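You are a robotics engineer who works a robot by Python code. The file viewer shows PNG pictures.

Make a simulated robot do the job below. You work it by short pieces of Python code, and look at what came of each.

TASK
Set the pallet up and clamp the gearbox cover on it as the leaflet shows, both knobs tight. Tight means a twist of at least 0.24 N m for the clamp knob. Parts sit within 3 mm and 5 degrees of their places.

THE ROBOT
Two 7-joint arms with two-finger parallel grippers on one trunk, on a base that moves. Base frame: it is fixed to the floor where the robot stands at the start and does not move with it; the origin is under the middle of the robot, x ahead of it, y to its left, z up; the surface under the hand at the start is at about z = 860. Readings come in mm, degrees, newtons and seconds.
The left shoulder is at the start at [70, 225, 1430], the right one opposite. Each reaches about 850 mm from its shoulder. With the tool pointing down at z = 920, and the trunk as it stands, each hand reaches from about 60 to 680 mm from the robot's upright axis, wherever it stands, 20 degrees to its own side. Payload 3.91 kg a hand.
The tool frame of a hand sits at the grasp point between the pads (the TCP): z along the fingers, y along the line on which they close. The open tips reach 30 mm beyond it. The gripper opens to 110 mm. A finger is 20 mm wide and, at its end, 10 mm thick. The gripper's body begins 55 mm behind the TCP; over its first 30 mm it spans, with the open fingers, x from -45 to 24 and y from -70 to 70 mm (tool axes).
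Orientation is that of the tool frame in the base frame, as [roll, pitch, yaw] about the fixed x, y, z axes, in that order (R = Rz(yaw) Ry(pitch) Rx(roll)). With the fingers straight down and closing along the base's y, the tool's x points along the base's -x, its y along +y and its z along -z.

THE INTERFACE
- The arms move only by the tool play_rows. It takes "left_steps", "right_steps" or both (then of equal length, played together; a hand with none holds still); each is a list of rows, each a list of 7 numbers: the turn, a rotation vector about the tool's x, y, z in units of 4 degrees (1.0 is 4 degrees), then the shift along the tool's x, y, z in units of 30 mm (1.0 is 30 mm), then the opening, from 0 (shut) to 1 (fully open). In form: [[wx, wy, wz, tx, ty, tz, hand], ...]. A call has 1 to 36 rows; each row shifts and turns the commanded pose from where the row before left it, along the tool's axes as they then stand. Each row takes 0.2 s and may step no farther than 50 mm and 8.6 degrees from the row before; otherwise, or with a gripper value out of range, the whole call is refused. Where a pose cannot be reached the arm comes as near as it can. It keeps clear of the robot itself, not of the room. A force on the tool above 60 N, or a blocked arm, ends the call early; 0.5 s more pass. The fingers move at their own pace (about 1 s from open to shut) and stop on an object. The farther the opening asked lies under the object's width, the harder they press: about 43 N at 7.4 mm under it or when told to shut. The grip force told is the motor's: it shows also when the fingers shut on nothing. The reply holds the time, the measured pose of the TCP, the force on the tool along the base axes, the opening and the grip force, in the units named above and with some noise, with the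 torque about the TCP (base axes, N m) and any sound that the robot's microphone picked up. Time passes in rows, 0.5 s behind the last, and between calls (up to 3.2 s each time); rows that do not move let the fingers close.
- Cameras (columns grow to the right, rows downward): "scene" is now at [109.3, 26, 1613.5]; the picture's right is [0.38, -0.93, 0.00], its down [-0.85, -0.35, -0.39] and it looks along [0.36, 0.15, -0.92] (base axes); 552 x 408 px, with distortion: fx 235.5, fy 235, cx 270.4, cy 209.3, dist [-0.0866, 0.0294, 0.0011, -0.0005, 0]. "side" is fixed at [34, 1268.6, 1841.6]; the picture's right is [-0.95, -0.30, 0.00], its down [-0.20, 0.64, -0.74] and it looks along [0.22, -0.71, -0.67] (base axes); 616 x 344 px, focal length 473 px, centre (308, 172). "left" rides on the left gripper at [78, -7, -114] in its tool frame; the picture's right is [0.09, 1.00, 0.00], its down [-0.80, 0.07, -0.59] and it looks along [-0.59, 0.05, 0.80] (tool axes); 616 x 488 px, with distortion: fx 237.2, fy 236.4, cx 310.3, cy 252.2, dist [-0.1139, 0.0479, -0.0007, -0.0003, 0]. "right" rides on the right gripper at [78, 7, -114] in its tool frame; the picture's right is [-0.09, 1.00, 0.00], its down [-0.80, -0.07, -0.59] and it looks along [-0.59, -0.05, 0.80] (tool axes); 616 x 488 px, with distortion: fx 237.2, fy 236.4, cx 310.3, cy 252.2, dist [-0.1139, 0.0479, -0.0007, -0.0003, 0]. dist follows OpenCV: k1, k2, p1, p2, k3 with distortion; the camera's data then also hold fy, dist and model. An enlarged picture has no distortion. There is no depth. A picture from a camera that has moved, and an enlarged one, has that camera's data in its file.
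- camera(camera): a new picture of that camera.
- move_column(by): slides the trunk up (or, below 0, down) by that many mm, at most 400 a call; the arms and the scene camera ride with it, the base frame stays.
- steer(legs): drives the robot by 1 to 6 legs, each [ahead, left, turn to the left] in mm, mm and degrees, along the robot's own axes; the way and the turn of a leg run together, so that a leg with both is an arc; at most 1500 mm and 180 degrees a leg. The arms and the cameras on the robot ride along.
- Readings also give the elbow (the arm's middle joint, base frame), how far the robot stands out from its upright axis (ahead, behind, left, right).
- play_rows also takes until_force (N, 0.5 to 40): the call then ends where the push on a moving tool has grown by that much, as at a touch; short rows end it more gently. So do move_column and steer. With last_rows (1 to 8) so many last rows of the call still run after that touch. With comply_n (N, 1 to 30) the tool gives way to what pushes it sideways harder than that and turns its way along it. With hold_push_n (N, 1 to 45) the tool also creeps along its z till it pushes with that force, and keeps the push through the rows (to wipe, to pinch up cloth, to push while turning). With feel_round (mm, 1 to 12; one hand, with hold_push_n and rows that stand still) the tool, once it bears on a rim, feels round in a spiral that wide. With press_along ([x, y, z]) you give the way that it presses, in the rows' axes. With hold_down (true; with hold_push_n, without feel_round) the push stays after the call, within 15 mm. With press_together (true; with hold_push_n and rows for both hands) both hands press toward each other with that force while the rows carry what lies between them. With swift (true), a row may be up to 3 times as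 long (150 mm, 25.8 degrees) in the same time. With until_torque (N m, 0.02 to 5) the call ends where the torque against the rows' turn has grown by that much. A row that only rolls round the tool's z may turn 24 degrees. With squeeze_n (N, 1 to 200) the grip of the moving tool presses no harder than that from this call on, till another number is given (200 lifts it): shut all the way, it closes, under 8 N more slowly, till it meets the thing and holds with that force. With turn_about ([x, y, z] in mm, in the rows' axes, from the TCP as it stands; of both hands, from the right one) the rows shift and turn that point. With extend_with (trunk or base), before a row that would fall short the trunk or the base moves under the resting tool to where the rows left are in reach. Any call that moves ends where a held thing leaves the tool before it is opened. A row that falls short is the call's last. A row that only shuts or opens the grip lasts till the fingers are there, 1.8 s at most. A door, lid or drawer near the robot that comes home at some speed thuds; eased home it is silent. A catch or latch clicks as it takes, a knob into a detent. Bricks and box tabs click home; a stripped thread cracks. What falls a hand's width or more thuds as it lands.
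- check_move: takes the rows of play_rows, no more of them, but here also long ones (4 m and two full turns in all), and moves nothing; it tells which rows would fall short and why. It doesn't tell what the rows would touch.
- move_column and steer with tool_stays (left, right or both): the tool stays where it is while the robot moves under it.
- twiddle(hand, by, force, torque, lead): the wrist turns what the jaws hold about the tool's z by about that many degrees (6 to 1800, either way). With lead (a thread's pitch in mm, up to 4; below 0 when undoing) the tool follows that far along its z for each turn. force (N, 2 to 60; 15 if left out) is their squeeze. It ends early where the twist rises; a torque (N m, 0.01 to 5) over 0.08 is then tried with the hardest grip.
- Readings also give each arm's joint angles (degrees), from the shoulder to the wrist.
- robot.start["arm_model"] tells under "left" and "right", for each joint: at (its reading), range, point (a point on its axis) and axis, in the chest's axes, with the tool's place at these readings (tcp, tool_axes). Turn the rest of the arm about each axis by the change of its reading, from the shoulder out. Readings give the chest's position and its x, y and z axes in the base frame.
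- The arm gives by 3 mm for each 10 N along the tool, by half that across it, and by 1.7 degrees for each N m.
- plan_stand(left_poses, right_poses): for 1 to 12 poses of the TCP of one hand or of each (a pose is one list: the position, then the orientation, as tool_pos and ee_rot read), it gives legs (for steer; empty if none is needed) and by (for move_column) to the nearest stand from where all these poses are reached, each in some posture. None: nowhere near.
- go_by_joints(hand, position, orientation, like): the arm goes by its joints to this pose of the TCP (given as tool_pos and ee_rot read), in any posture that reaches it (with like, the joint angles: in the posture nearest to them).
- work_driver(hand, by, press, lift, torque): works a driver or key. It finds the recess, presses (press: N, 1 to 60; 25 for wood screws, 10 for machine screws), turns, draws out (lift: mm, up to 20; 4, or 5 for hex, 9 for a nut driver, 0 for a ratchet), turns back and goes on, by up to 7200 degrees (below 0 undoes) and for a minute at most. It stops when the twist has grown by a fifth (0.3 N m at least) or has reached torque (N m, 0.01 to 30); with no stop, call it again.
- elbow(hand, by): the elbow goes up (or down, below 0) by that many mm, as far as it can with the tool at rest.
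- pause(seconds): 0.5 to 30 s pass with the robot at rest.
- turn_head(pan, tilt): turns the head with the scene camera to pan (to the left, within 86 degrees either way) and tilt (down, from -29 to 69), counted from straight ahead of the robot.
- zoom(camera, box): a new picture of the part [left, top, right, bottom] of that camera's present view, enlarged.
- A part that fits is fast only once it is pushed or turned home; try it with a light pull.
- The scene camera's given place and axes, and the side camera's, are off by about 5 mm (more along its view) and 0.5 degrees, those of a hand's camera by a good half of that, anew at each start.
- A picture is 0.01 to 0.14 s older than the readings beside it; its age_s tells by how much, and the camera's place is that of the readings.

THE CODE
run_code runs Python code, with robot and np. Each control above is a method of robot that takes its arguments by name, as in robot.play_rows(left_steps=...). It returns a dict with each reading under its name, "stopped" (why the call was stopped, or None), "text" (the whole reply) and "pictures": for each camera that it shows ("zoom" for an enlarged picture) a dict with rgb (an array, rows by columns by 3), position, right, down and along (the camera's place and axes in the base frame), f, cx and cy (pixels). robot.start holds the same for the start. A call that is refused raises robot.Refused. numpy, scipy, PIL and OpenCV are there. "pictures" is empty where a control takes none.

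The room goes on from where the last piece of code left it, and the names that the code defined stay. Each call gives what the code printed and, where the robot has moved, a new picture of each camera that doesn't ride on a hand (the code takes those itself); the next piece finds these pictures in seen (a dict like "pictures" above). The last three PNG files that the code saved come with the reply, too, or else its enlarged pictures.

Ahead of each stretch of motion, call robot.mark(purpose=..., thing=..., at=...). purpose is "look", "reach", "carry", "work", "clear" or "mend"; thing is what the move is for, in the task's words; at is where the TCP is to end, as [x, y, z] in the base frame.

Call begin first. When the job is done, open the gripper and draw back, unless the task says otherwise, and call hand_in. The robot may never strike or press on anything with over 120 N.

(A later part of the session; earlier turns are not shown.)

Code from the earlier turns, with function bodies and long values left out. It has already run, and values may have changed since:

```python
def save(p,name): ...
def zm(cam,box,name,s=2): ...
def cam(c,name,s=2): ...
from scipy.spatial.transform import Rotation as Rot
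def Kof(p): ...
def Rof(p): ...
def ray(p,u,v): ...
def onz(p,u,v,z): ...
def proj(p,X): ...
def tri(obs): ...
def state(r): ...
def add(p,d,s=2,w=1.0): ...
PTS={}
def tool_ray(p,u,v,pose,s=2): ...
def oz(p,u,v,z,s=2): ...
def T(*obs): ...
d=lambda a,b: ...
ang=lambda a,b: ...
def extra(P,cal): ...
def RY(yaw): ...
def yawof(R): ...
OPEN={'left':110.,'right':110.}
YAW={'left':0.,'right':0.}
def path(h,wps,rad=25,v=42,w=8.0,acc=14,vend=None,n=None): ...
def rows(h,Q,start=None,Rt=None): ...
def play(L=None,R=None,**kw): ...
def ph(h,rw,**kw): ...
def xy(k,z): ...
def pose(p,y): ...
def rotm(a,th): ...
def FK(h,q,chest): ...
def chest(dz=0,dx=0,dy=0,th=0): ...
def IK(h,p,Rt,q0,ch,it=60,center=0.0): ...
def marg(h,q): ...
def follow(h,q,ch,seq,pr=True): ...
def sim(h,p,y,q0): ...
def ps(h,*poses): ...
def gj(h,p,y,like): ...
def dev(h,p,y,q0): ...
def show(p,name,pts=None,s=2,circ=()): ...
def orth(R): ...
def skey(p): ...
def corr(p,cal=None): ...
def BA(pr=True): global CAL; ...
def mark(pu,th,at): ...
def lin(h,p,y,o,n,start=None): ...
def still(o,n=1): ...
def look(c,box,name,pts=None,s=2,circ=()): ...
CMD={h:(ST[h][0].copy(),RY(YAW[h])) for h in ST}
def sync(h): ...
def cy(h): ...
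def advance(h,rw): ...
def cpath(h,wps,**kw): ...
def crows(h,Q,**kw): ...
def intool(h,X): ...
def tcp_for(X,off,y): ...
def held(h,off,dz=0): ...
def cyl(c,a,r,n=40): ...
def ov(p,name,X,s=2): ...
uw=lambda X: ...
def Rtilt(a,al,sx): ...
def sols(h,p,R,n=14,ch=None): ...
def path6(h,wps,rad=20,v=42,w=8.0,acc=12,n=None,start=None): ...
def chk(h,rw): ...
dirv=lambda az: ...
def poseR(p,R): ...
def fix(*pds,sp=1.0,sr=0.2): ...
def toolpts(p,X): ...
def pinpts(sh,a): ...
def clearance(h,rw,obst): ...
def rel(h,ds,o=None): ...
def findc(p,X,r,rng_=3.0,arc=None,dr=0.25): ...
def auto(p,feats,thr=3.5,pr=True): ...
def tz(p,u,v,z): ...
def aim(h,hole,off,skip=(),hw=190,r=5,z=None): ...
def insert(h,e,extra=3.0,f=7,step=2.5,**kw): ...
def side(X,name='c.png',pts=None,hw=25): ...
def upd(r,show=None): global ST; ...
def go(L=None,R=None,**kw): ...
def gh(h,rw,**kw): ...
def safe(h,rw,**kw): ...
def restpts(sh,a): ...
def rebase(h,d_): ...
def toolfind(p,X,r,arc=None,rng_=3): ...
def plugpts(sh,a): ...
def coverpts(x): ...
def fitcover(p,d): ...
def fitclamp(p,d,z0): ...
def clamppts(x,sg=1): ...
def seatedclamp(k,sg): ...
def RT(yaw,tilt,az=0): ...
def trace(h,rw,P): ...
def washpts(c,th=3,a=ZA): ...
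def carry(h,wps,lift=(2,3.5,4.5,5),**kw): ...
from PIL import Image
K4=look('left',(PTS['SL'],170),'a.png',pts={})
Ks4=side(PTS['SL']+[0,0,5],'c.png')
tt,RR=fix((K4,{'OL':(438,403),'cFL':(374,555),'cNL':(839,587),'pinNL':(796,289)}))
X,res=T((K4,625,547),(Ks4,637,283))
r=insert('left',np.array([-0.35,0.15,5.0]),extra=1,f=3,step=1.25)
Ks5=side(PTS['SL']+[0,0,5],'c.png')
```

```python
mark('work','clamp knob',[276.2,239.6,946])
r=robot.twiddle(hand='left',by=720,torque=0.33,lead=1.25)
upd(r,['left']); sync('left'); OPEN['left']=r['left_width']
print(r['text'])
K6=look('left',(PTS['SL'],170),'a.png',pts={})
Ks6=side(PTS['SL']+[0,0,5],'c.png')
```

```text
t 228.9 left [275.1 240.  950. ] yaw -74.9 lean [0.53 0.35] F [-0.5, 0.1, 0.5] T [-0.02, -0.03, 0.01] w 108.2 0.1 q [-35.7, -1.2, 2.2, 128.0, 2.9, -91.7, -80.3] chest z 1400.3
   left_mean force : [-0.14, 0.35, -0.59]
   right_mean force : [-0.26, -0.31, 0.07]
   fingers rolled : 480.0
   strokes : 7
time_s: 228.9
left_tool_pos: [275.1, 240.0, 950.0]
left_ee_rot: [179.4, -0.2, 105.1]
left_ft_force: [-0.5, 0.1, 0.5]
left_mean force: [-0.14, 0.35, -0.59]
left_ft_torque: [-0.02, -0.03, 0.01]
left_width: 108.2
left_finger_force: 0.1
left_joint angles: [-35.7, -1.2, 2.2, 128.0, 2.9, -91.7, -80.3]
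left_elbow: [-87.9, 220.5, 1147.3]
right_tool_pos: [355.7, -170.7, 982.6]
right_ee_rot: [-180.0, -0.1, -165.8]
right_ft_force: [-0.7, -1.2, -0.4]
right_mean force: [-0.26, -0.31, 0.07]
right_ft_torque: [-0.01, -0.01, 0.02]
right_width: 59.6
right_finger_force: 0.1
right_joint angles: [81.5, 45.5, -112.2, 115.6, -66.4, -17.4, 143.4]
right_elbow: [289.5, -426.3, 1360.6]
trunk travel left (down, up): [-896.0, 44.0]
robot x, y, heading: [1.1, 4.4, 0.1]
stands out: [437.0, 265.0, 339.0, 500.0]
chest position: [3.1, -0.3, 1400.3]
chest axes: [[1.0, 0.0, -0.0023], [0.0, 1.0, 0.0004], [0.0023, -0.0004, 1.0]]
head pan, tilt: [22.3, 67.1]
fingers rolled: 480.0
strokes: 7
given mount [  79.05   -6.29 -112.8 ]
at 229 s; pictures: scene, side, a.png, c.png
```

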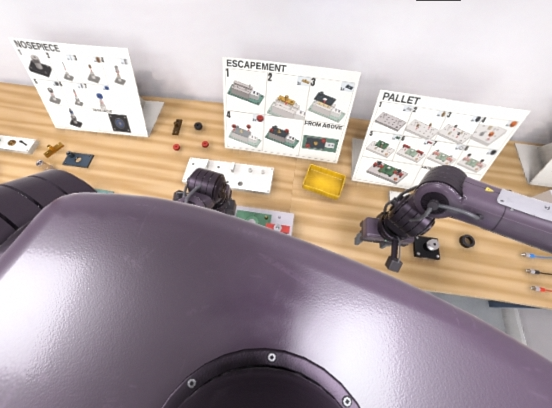

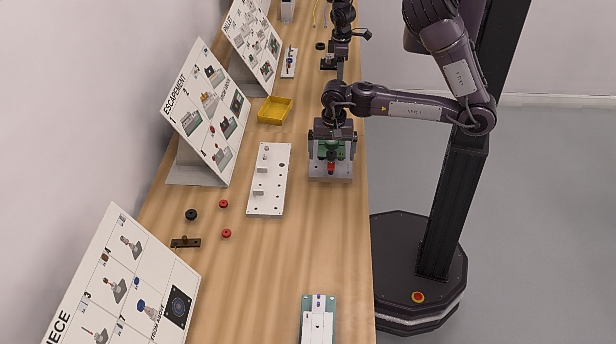

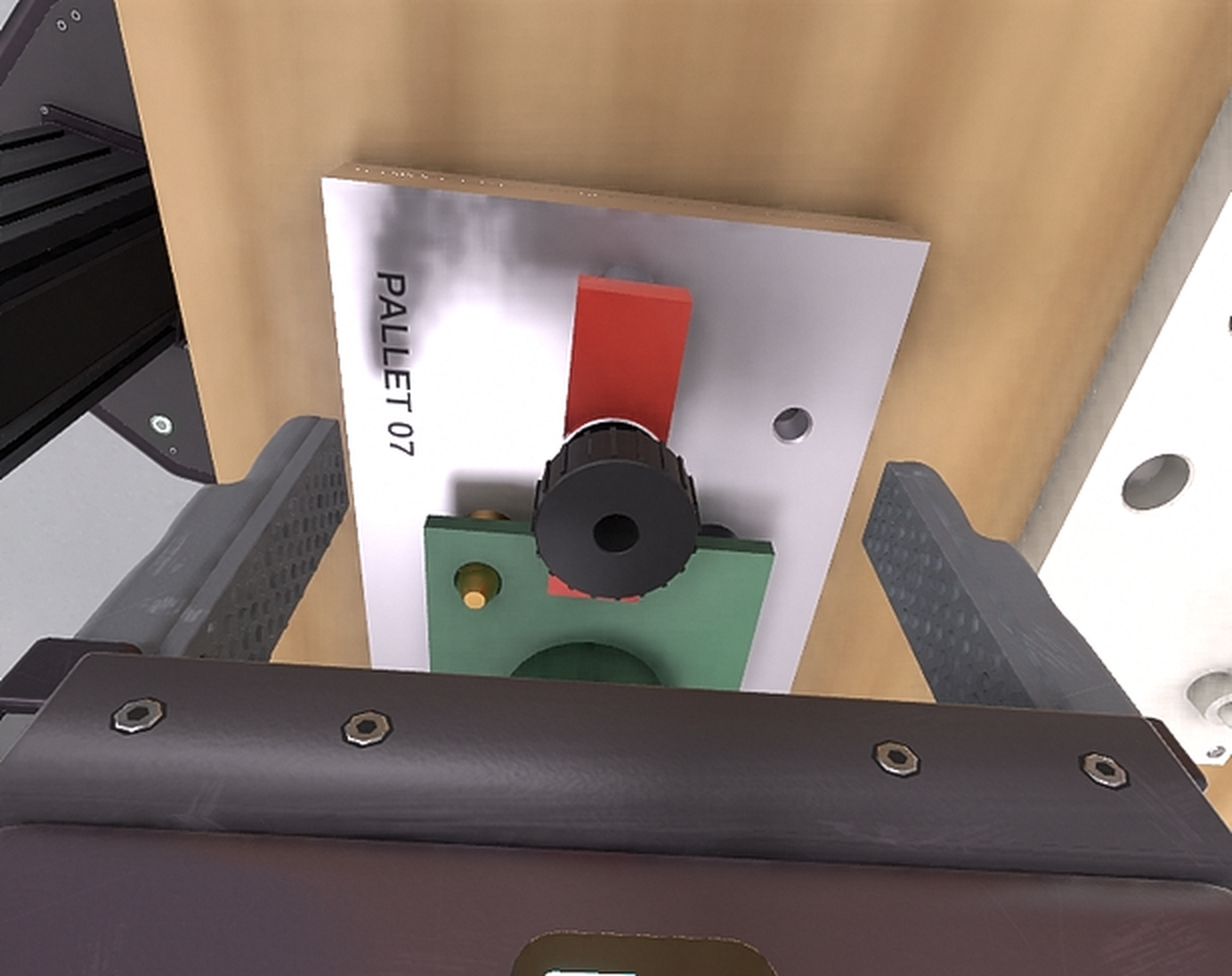

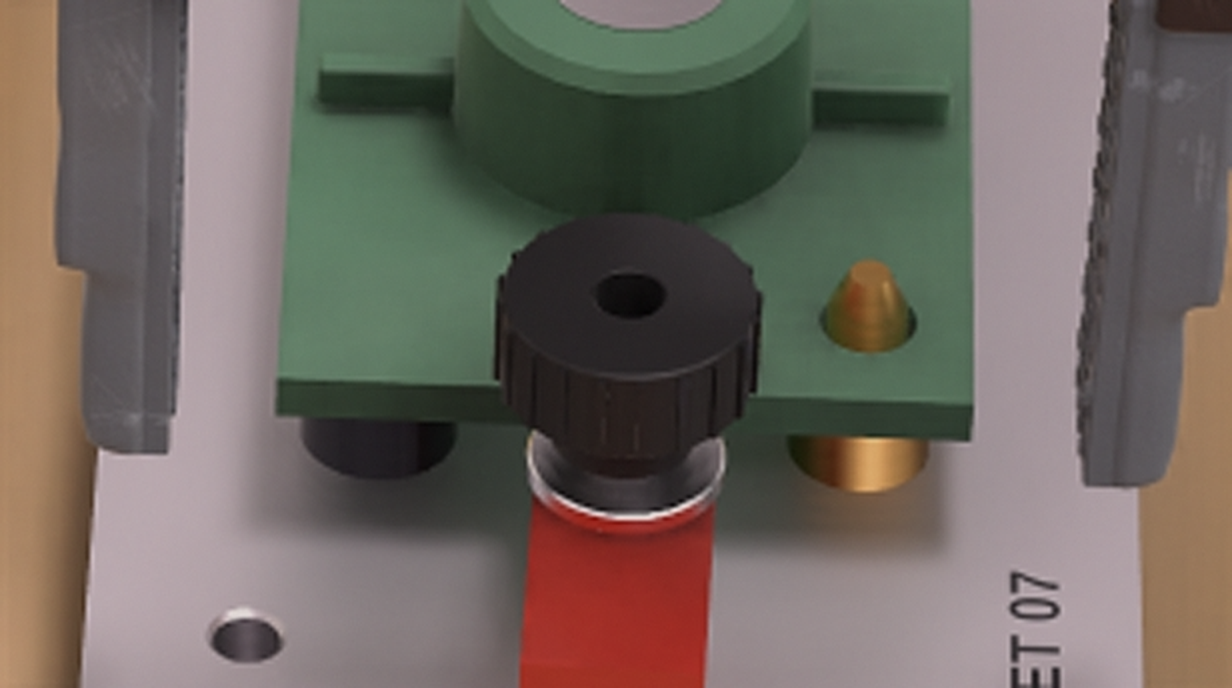

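```python
for n in ['OL','cFL','cNL','pinNL']: print(n,PTS[n],proj(corr(K6),PTS[n])*2-.5)
tt,RR=fix((K6,{'OL':(792,425),'cFL':(930,241),'cNL':(321,177),'pinNL':(474,599)}))
print(tt,np.degrees(RR[:2,2]))
X,res=T((K6,616,533),(Ks6,631,295)); print('top',X,res,RR.T@(X-tt), X-PTS['SL'])
print(tz(K6,616,533,11.2))
for p,uv,ol in ((Ks4,(637,283),(250,636)),(Ks5,(639,287),(253,637)),(Ks6,(631,295),(246,634))):
    d=oz(p,*ol,880.19)-PTS['OL']
    print(d,[ (z,np.round(oz(p,*uv,z)[:2]-PTS['SL'][:2],2)) for z in (938,939,940)])
A=robot.zoom(camera='side',box=[290,125,380,190])['pictures']['zoom']; Image.fromarray(A['rgb']).resize((1232,int(1232*A['rgb'].shape[0]/A['rgb'].shape[1]))).save('b.png')
for n in (-4,-8,-12,-14,2,4):
    rows=[[0,0,6*np.sign(n),0,0,0,0.4]]*abs(n)
    print(n*24,robot.check_move(left_steps=[[float(x) for x in r_] for r_ in rows])['text'])
print(robot.start['arm_model']['left'])
```

```text
OL [319.82 250.95 880.19] [[792.75 423.23]]
cFL [328.13 299.61 880.2 ] [[931.03 238.86]]
cNL [202.12 267.49 880.19] [[321.81 173.76]]
pinNL [256.83 193.64 908.1 ] [[474.83 596.45]]
bias [ 0.01  0.47 -0.25  0.03 -0.01 -0.04] res px [-0.02  0.25 -0.05  0.11 -0.09 -0.29  0.27 -0.3 ]
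[275.11 240.47 949.75] [0.53 0.37]
top [276.16 240.57 938.88] [0.26, 0.26] [-0.21  0.93 10.88] [-0.03  0.92 14.76]
[-0.33  0.7  11.2 ]
[ 0.03 -0.6   0.  ] [(938, array([ 0.37, -2.45])), (939, array([ 0.1 , -1.32])), (940, array([-0.17, -0.18]))]
[-0.38 -0.54  0.  ] [(938, array([-0.05, -1.82])), (939, array([-0.32, -0.68])), (940, array([-0.59,  0.46]))]
[ 0.6 -0.8  0. ] [(938, array([ 0.47, -0.11])), (939, array([0.2 , 1.03])), (940, array([-0.06,  2.17]))]
-96 every row is in reach
-192 every row is in reach
-288 every row is in reach
-336 left hand would fall short: row 13, 14 (row 13: joint 5, 7 at its end (1 is at the shoulder); short by 0.0 mm and 16.0 degrees; another posture of the arm reaches the last pose; with extend_with the robot looks for a place from which the rows are in reach)
48 every row is in reach
96 every row is in reach
{'at': [-6.51, 118.51, -6.33, 127.85, -61.83, 14.17, 131.59], 'range': [[-66.0, 170.0], [-23.0, 147.0], [-147.0, 147.0], [2.0, 144.0], [-84.0, 84.0], [-115.0, 115.0], [-172.0, 172.0]], 'point': [[66.2, 152.0, 0.7], [66.2, 222.0, 0.8], [70.9, 301.0, 43.7], [101.6, 486.3, 139.6], [325.0, 359.3, 14.9], [337.5, 373.2, -57.7], [337.8, 373.3, -112.7]], 'axis': [[0.0, -1.0, -0.0021], [0.9938, 0.0002, -0.1108], [-0.0529, -0.8777, -0.4763], [-0.2063, 0.4762, -0.8548], [-0.6413, -0.7256, -0.2495], [-0.7489, 0.6626, -0.0023], [-0.005, -0.0022, 1.0]], 'slides': [False, False, False, False, False, False, False], 'tcp': [338.5, 373.6, -247.7], 'tool_axes': [[-1.0, -0.0016, -0.005], [-0.0016, 1.0, 0.0022], [0.005, 0.0022, -1.0]]}
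at 229 s; pictures: scene, side, b.png
```

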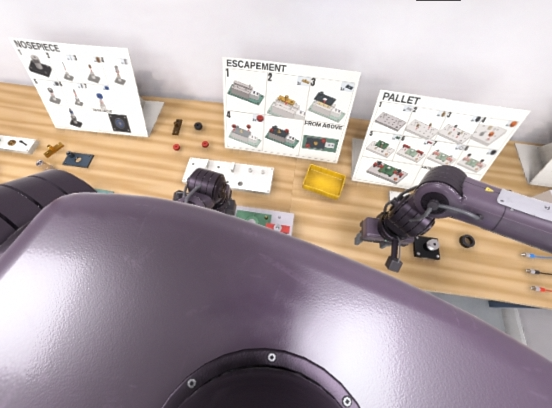

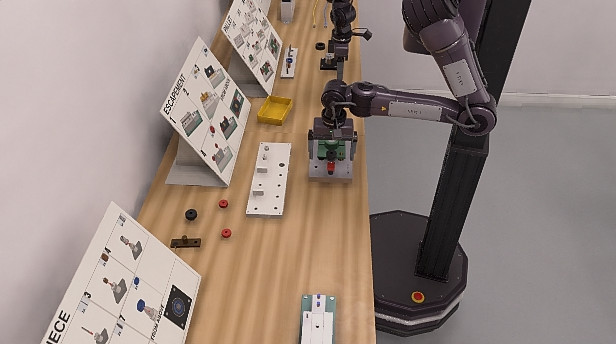

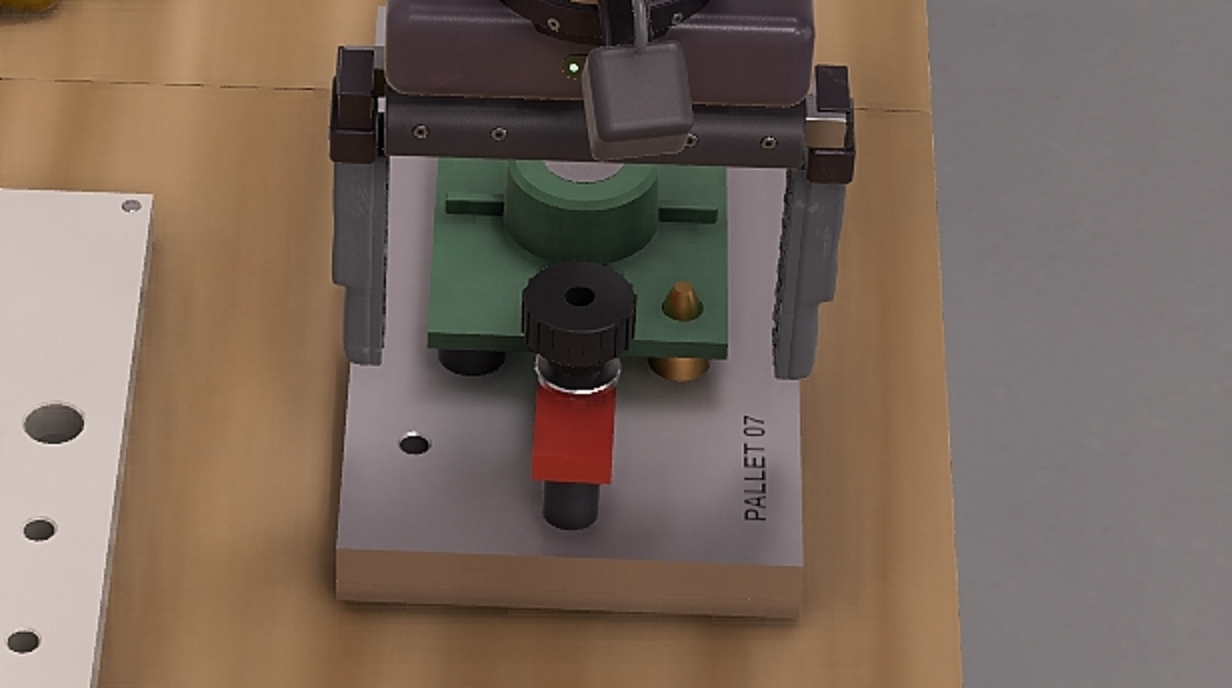

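```python
def roll(deg,o,step=24,dz=0,ease=True,d=(0,0),o0=None):
    n=int(np.ceil(abs(deg)/step-1e-9)); wts=np.ones(n)
    if ease: wts=np.r_[.5,np.ones(n-1),.5]
    wts=wts/wts.sum(); R=CMD['left'][1].copy(); out=[]; c=0
    for w_ in wts:
        c+=w_; s=R.T@np.array([d[0]*w_,d[1]*w_,0])+[0,0,dz*w_]; oo=o if o0 is None else o0+(o-o0)*min(1,c*2)
        out.append([0.,0.,float(deg*w_/4)]+[float(x/30) for x in s]+[float(oo/110)]); R=R@Rot.from_rotvec([0,0,np.radians(deg*w_)]).as_matrix()
    return out
mark('work','clamp knob',[276.2,239.6,946])
rw=roll(-216,40,o0=100)
print(robot.check_move(left_steps=rw)['text'])
r=go(L=rw,squeeze_n=200)
K7=look('left',(PTS['SL'],170),'a.png',pts={})
Ks7=side(PTS['SL']+[0,0,5],'c.png')
print(toolfind(K7,[0,0,11.2],4.3))
```

```text
every row is in reach
t 231.4 left [275.2 239.3 948. ] yaw -218.7 lean [0.62 0.14] F [-0.3, 0.0, 0.5] T [0.01, -0.04, -0.01] w 40.4 0.1 q [-26.8, 17.6, -19.1, 124.2, 67.9, -96.2, 98.7] chest z 1400.5
   left joints allow a turn about the tool's z of : [250.0, -80.0]
  err left [ 0.1 -0.7 -2. ]
given mount [  77.86   -7.51 -114.8 ]
(array([-0.95, -0.1 , 11.2 ]), np.float64(7.535413162599009))
at 231 s; pictures: scene, side, a.png, c.png
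```

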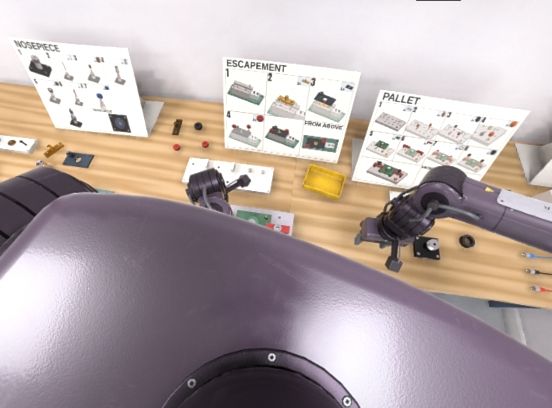

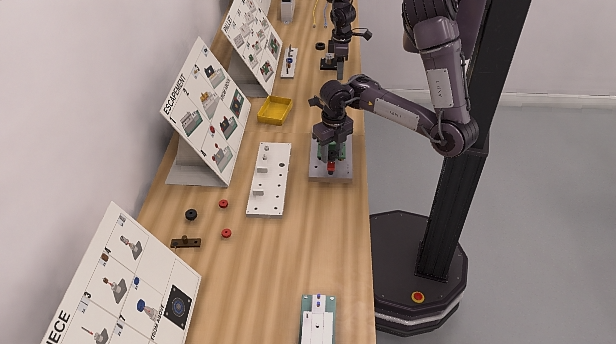

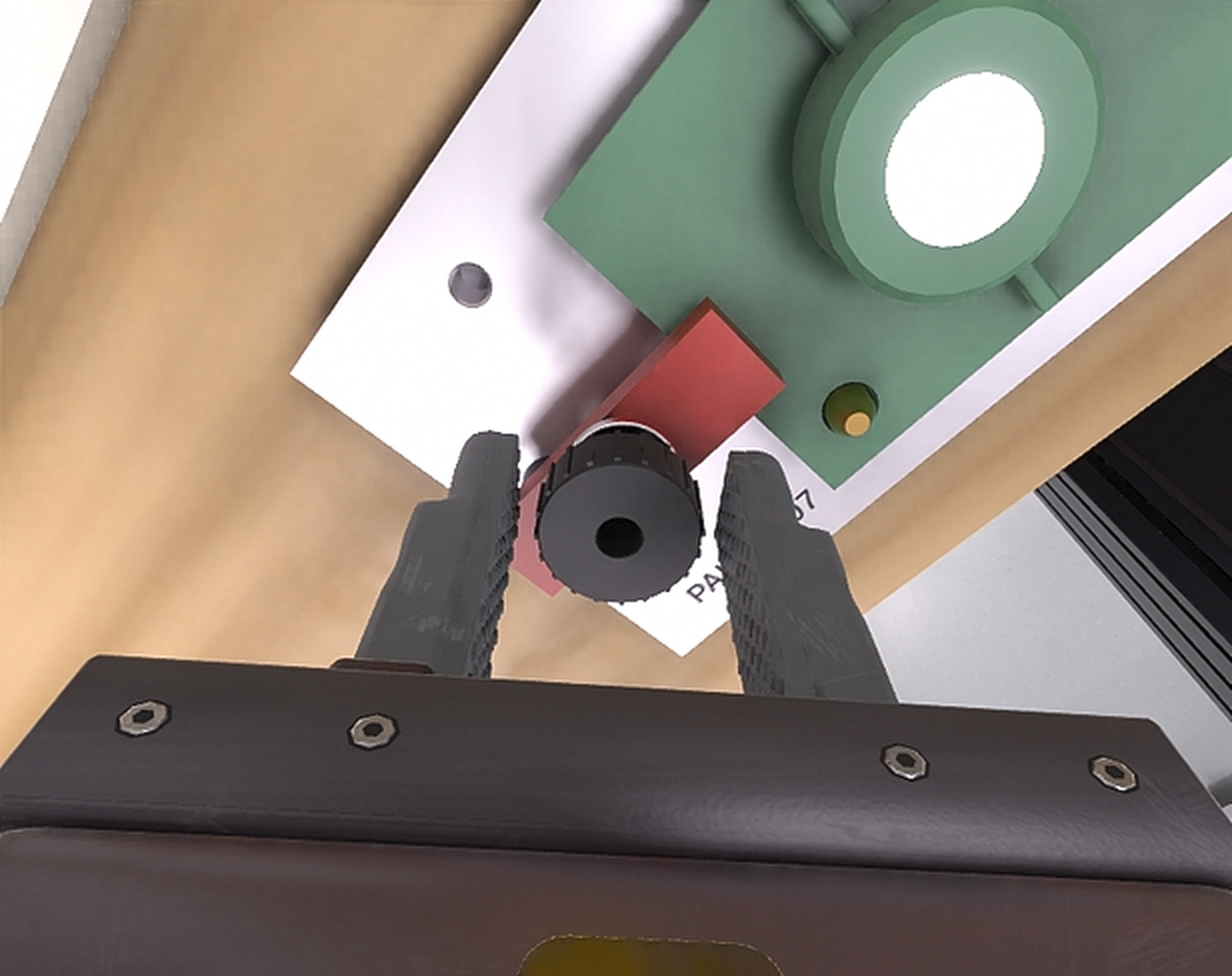

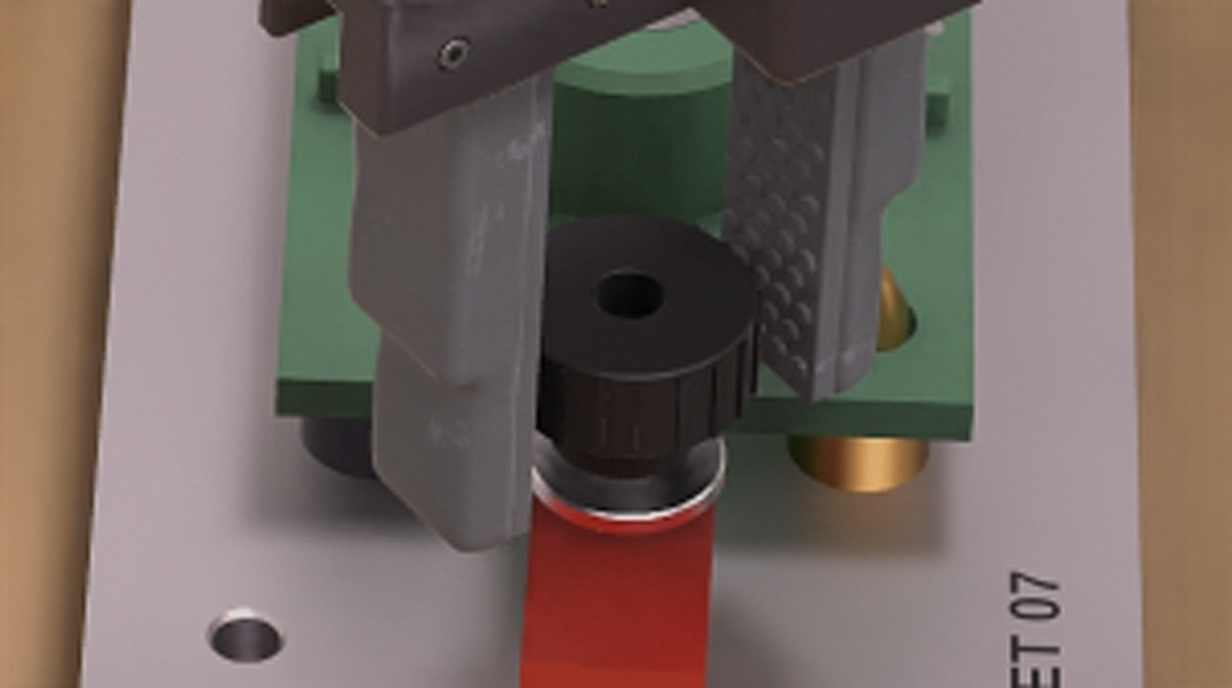

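```python
YAW['left']=141.3
rw=still(28,1)+roll(240,28,step=20,dz=240/360*1.25)
print(robot.check_move(left_steps=rw)['text'])
r=go(L=rw,until_torque=0.18)
K8=look('left',(PTS['SL'],170),'a.png',pts={})
Ks8=side(PTS['SL']+[0,0,5],'c.png')
print(toolfind(K8,[0,0,10.5],4.3))
```

```text
every row is in reach
t 235.0 left [276.2 238.9 947.7] yaw 261.2 lean [0.57 0.42] F [1.4, -1.0, 0.2] T [0.02, -0.01, 0.0] w 31.1 15.6 q [-34.3, -7.6, 10.2, 127.4, -22.7, -91.7, -88.9] chest z 1400.5
   left joints allow a turn about the tool's z of : [10.0, -320.0]
  err left [ 1.09 -1.11 -1.47]
given mount [  77.96   -5.85 -114.58]
(array([ 0.2,  0.4, 10.5]), np.float64(4.089702983579575))
at 235 s; pictures: scene, side, a.png, c.png
```

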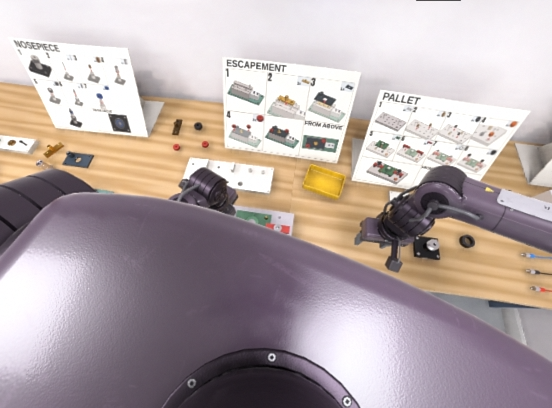

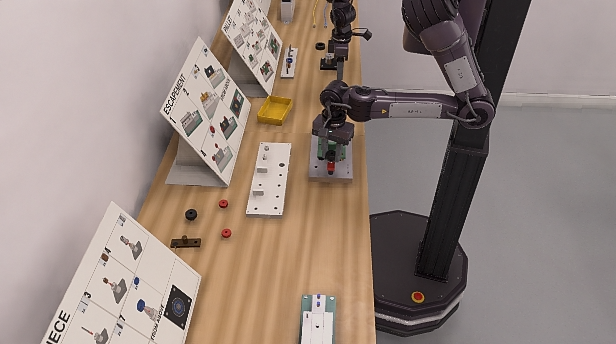

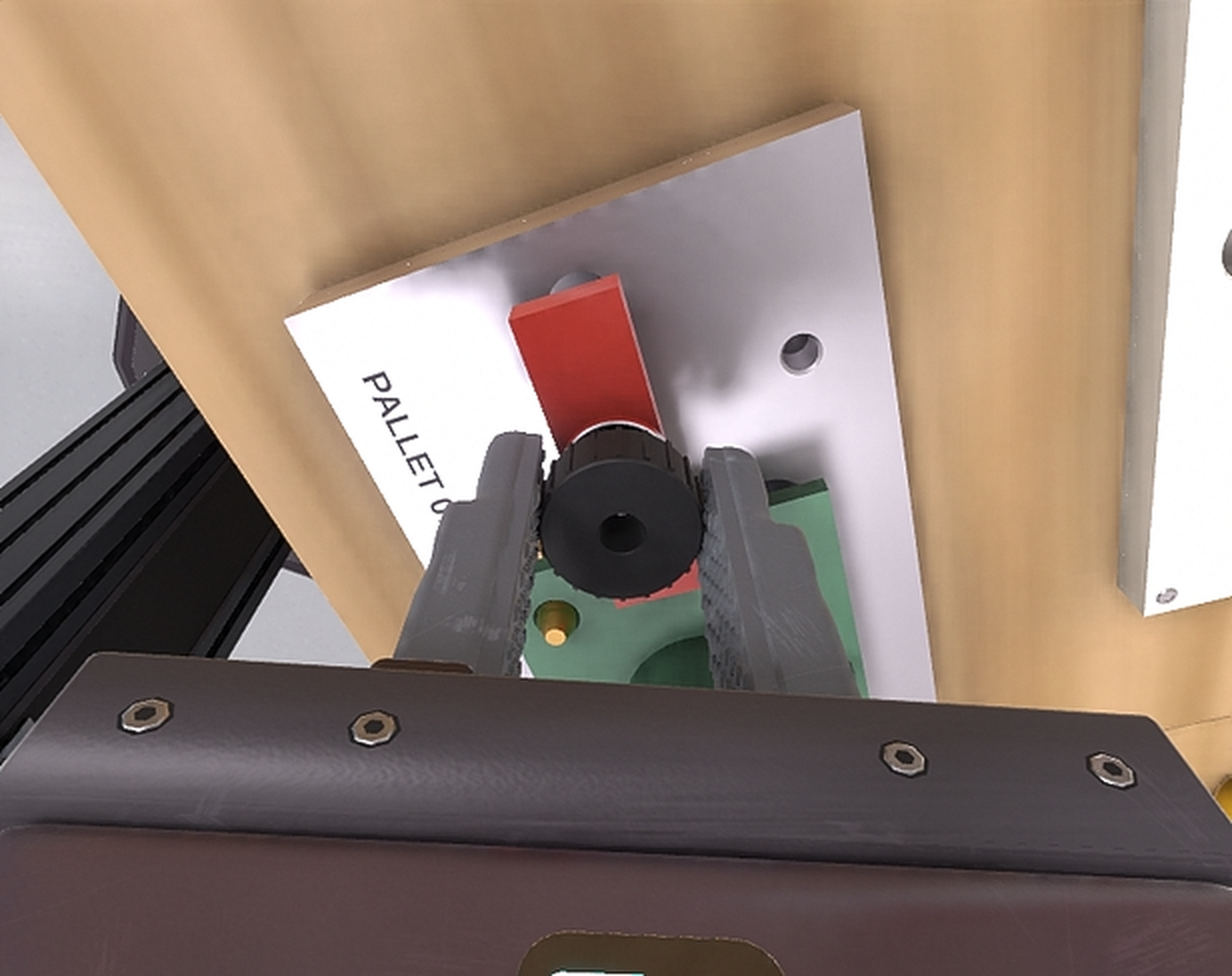

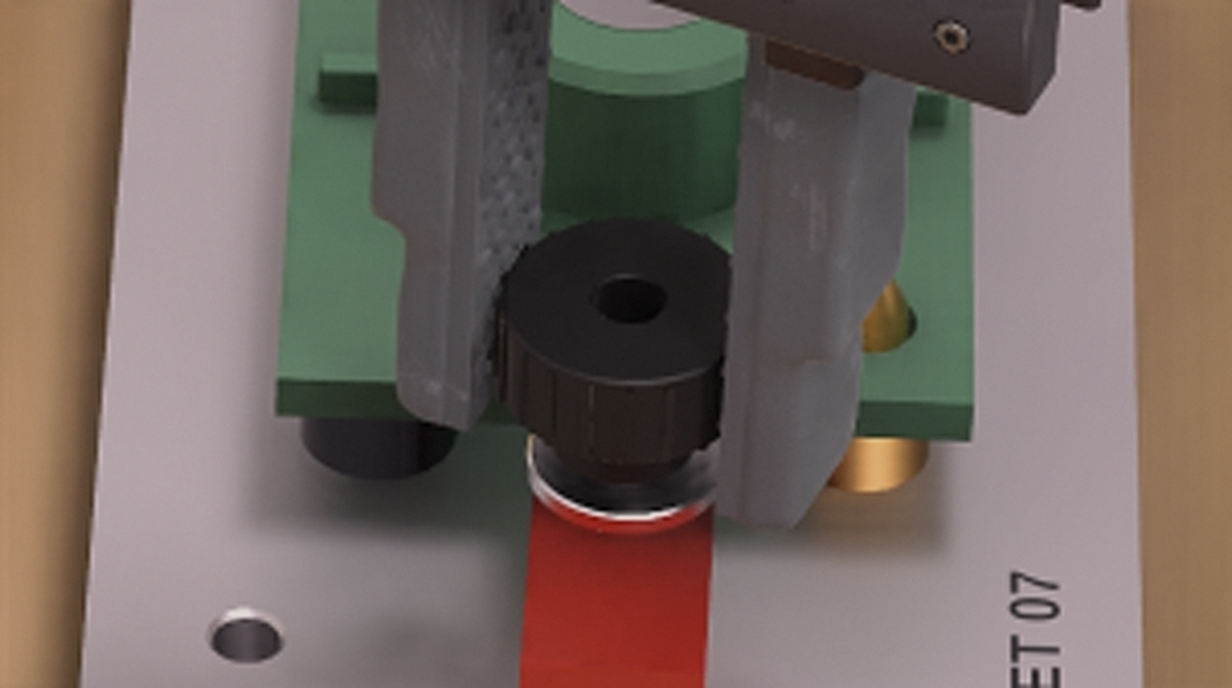

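```python
def stroke(deg=240,step=20,tq=0.18,back=None,o=28,d=(0,0)):
    back=deg if back is None else back
    rw=still(41,1)+roll(-back,41,d=d)
    t=robot.check_move(left_steps=rw)['text']; assert t.startswith('every'),t
    r=go(L=rw); assert not r.get('stopped')
    rw=still(o,1)+roll(deg,o,step=step,dz=deg/360*1.25)
    t=robot.check_move(left_steps=rw)['text']; assert t.startswith('every'),t
    return go(L=rw,until_torque=tq)
for i in range(2):
    r=stroke()
    if r.get('stopped'): break
K9=look('left',(PTS['SL'],170),'a.png',pts={})
Ks9=side(PTS['SL']+[0,0,5],'c.png')
```

```text
t 238.3 left [277.8 240.4 948. ] yaw 141.4 lean [0.66 0.5 ] F [-0.4, -1.0, 0.0] T [-0.01, 0.0, 0.0] w 41.3 0.0 q [-26.8, 18.1, -19.4, 124.3, 67.2, -96.1, 99.7] chest z 1399.7
   left joints allow a turn about the tool's z of : [250.0, -80.0]
  err left [ 2.69  0.39 -1.17]
t 241.9 left [275.6 239.  948. ] yaw 260.5 lean [0.53 0.11] F [2.8, -1.7, -0.8] T [-0.03, -0.02, 0.01] w 30.7 16.3 q [-34.7, -7.3, 9.4, 127.5, -18.6, -91.6, -92.7] chest z 1399.8
   left joints allow a turn about the tool's z of : [10.0, -320.0]
  err left [ 0.48 -1.01 -0.33]
t 245.1 left [277.7 239.4 948.2] yaw 141.4 lean [0.44 0.55] F [0.1, 0.0, -0.2] T [-0.05, -0.01, -0.03] w 41.1 0.1 q [-26.4, 18.5, -19.7, 124.1, 68.0, -96.5, 99.5] chest z 1400.4
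   left joints allow a turn about the tool's z of : [260.0, -80.0]
  err left [ 2.58 -0.61 -0.13]
t 248.7 left [275.5 239.  946. ] yaw 260.6 lean [0.56 0.31] F [-0.7, -3.0, 1.8] T [-0.07, 0.0, 0.07] w 31.1 16.8 q [-34.3, -7.4, 9.8, 127.1, -21.0, -91.5, -90.6] chest z 1401.0
   left joints allow a turn about the tool's z of : [20.0, -320.0]
  err left [ 0.38 -1.02 -1.5 ]
given mount [  77.9    -6.59 -114.82]
at 249 s; pictures: scene, side, a.png, c.png
```

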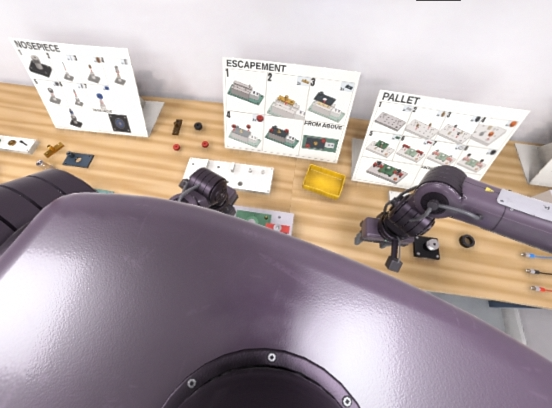

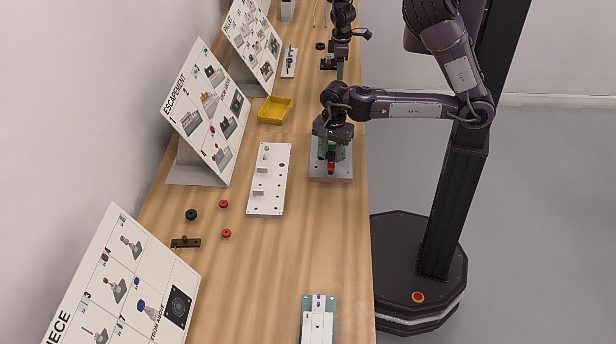

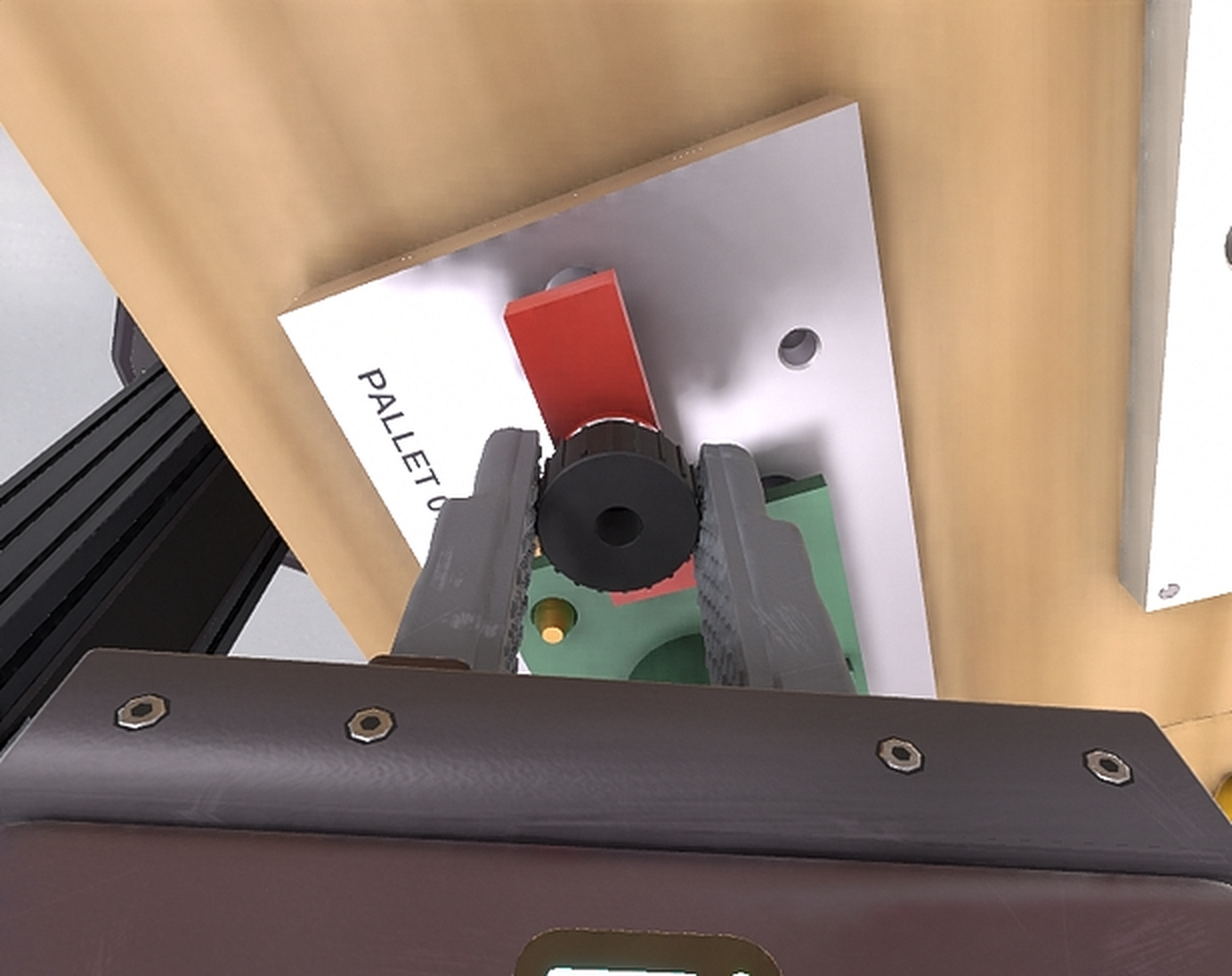

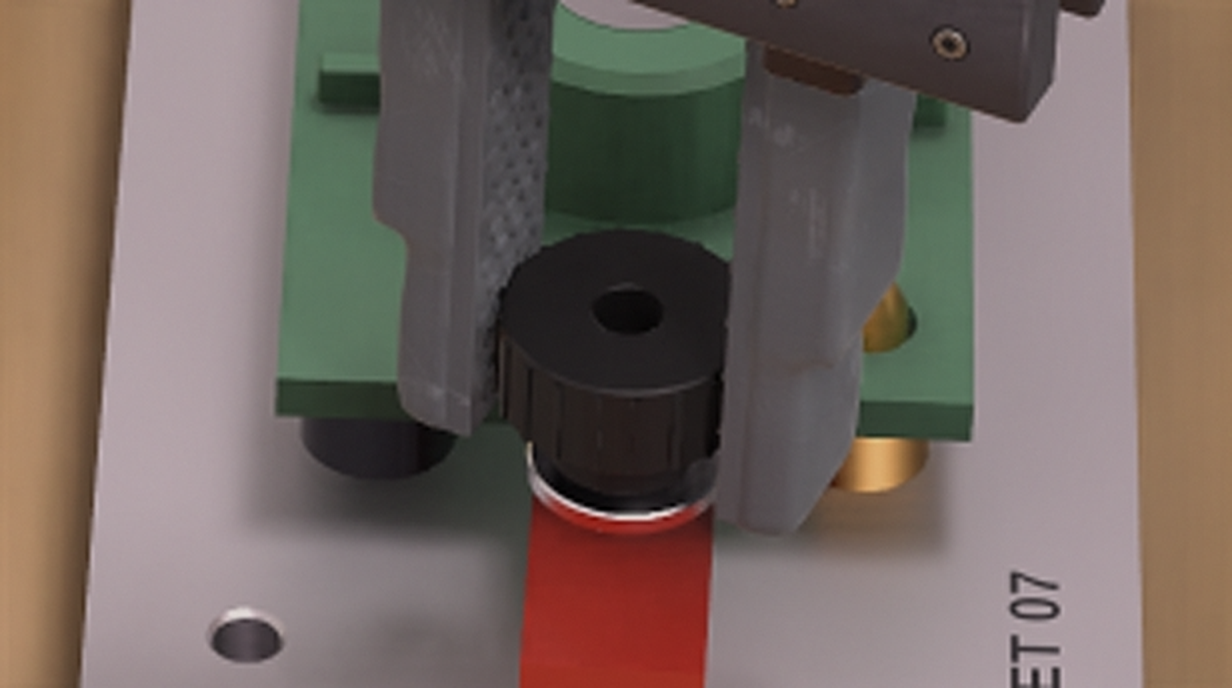

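```python
r=stroke(step=10,tq=0.15,o=27)
print(r['text'][:400])
K9=look('left',(PTS['SL'],170),'a.png',pts={})
Ks9=side(PTS['SL']+[0,0,5],'c.png')
```

```text
t 252.0 left [274.7 240.  945.7] yaw 141.0 lean [0.66 0.5 ] F [0.1, 0.1, -0.1] T [0.01, 0.0, 0.02] w 40.9 0.0 q [-26.8, 17.4, -19.3, 123.8, 68.2, -95.5, 98.1] chest z 1401.3
   left joints allow a turn about the tool's z of : [250.0, -80.0]
  err left [-0.42 -0.02 -1.8 ]
t 258.3 left [276.3 239.7 944.4] yaw 261.2 lean [0.46 0.33] F [-1.2, -2.4, 0.8] T [-0.05, -0.04, 0.13] w 30.4 20.3 q [-34.0, -7.7, 10.6, 126.7, -24.1, -91.5, -87.7] chest z 1401.3
   left joints allow a turn about the tool's z of : [10.0, -320.0]
  err left [ 1.17 -0.32 -2.27]
time_s: 258.3
left_tool_pos: [276.3, 239.7, 944.4]
left_ee_rot: [179.6, -0.4, 81.2]
left_ft_force: [-1.2, -2.4, 0.8]
left_ft_torque: [-0.05, -0.04, 0.13]
left_width: 30.4
left_finger_force: 20.3
left_joint angles: [-34.0, -7.7, 10.6, 126.7, -24.1, -91.5, -87.7]
left_elbow: [-80.9, 189.6, 1141.8]
right_tool_pos: [357.4, -170.7, 983.5]
right_ee_rot: [-180.0, -0.1, -165.8]
right_ft_force: [1.2, -0.4,
given mount [  78.06   -6.01 -113.7 ]
at 258 s; pictures: scene, side, a.png, c.png
```

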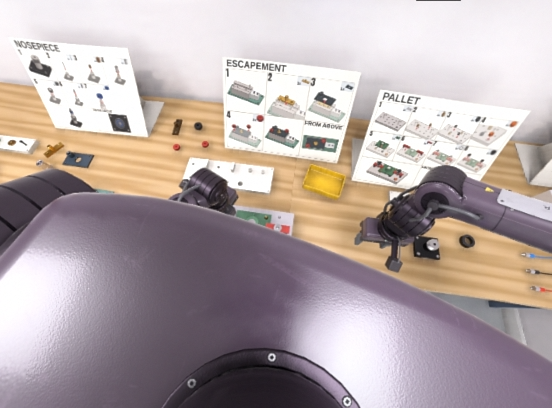

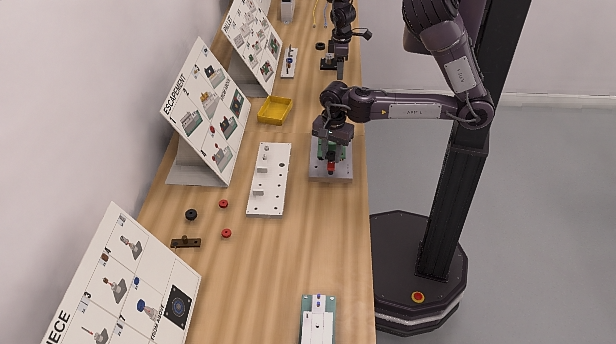

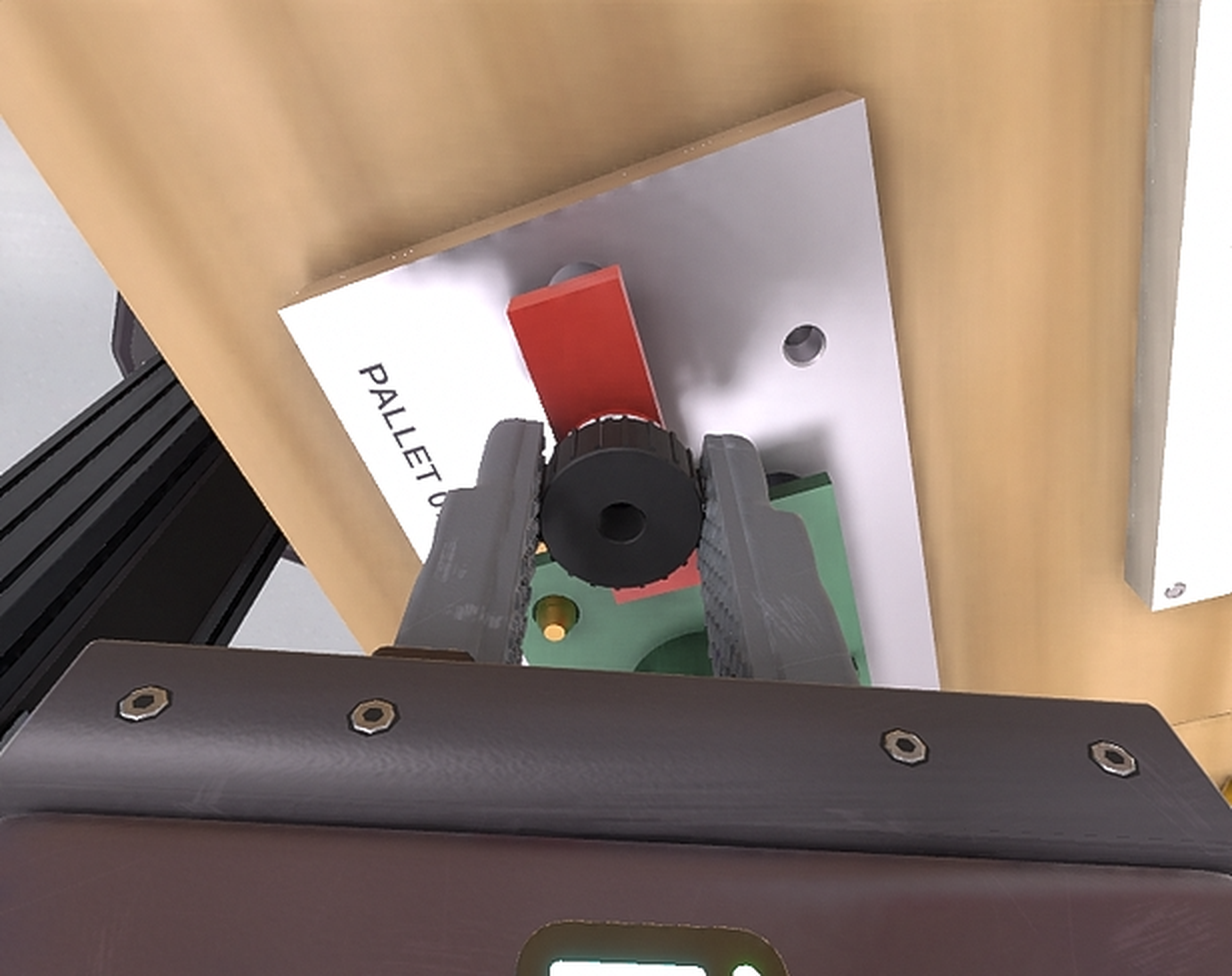

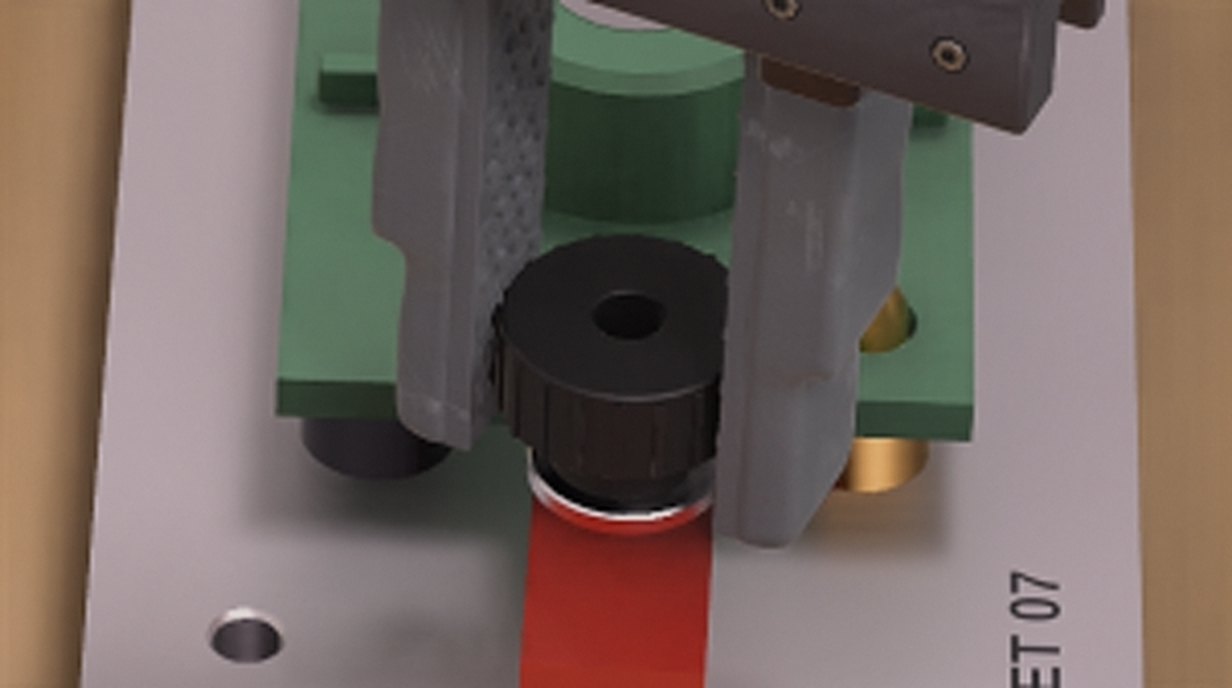

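```python
rw=still(41,1)+roll(-240,41,dz=-1.0,d=(0.4,0))+still(0,1)
r=go(L=rw); assert not r.get('stopped')
rw=roll(105,0,step=3,dz=0.3,ease=False)
r=go(L=rw,until_torque=0.33)
print(r['text'])
K9=look('left',(PTS['SL'],170),'a.png',pts={})
Ks9=side(PTS['SL']+[0,0,5],'c.png')
```

```text
t 262.3 left [275.8 240.2 947. ] yaw 141.0 lean [0.38 0.47] F [0.2, 0.2, -0.5] T [-0.09, 0.07, 0.01] w 30.2 42.8 q [-26.7, 17.9, -19.4, 123.9, 67.3, -96.2, 99.2] chest z 1401.3
   left joints allow a turn about the tool's z of : [250.0, -80.0]
  err left [ 0.28  0.19 -0.67]
t 266.5 left [275.9 240.4 946.9] yaw 116.3 lean [0.45 0.22] F [0.6, -0.7, 0.5] T [0.07, -0.13, -0.08] w 30.2 43.0 q [-29.0, 14.3, -15.7, 124.7, 59.2, -94.8, 77.8] chest z 1400.6
STOPPED: stopped in row 9 (left hand): the torque grew by the amount asked; the commanded pose is now the measured one
   left joints allow a turn about the tool's z of : [220.0, -100.0]
  err left [ 0.38  0.38 -0.47]
time_s: 266.5
left_tool_pos: [275.9, 240.4, 946.9]
left_ee_rot: [-179.5, 0.0, -63.7]
left_ft_force: [0.6, -0.7, 0.5]
left_ft_torque: [0.07, -0.13, -0.08]
left_width: 30.2
left_finger_force: 43.0
left_joint angles: [-29.0, 14.3, -15.7, 124.7, 59.2, -94.8, 77.8]
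left_elbow: [-54.3, 291.9, 1135.8]
right_tool_pos: [357.7, -170.8, 983.3]
right_ee_rot: [-180.0, -0.1, -165.8]
right_ft_force: [-0.3, 0.4, -0.4]
right_ft_torque: [-0.01, -0.01, 0.01]
right_width: 59.6
right_finger_force: 0.1
right_joint angles: [81.5, 45.5, -112.3, 115.6, -66.4, -17.4, 143.4]
right_elbow: [289.5, -426.3, 1360.6]
left joints allow a turn about the tool's z of: [220.0, -100.0]
trunk travel left (down, up): [-896.0, 44.0]
robot x, y, heading: [1.1, 4.4, 0.1]
stands out: [438.0, 265.0, 358.0, 500.0]
chest position: [4.5, -0.7, 1400.6]
chest axes: [[1.0, 0.0, -0.0025], [0.0, 1.0, 0.0004], [0.0025, -0.0004, 1.0]]
head pan, tilt: [22.3, 67.1]
stopped in row 9 (left hand): the torque grew by the amount asked; the commanded pose is now the measured one
given mount [  77.96   -7.54 -115.44]
at 266 s; pictures: scene, side, a.png, c.png
```

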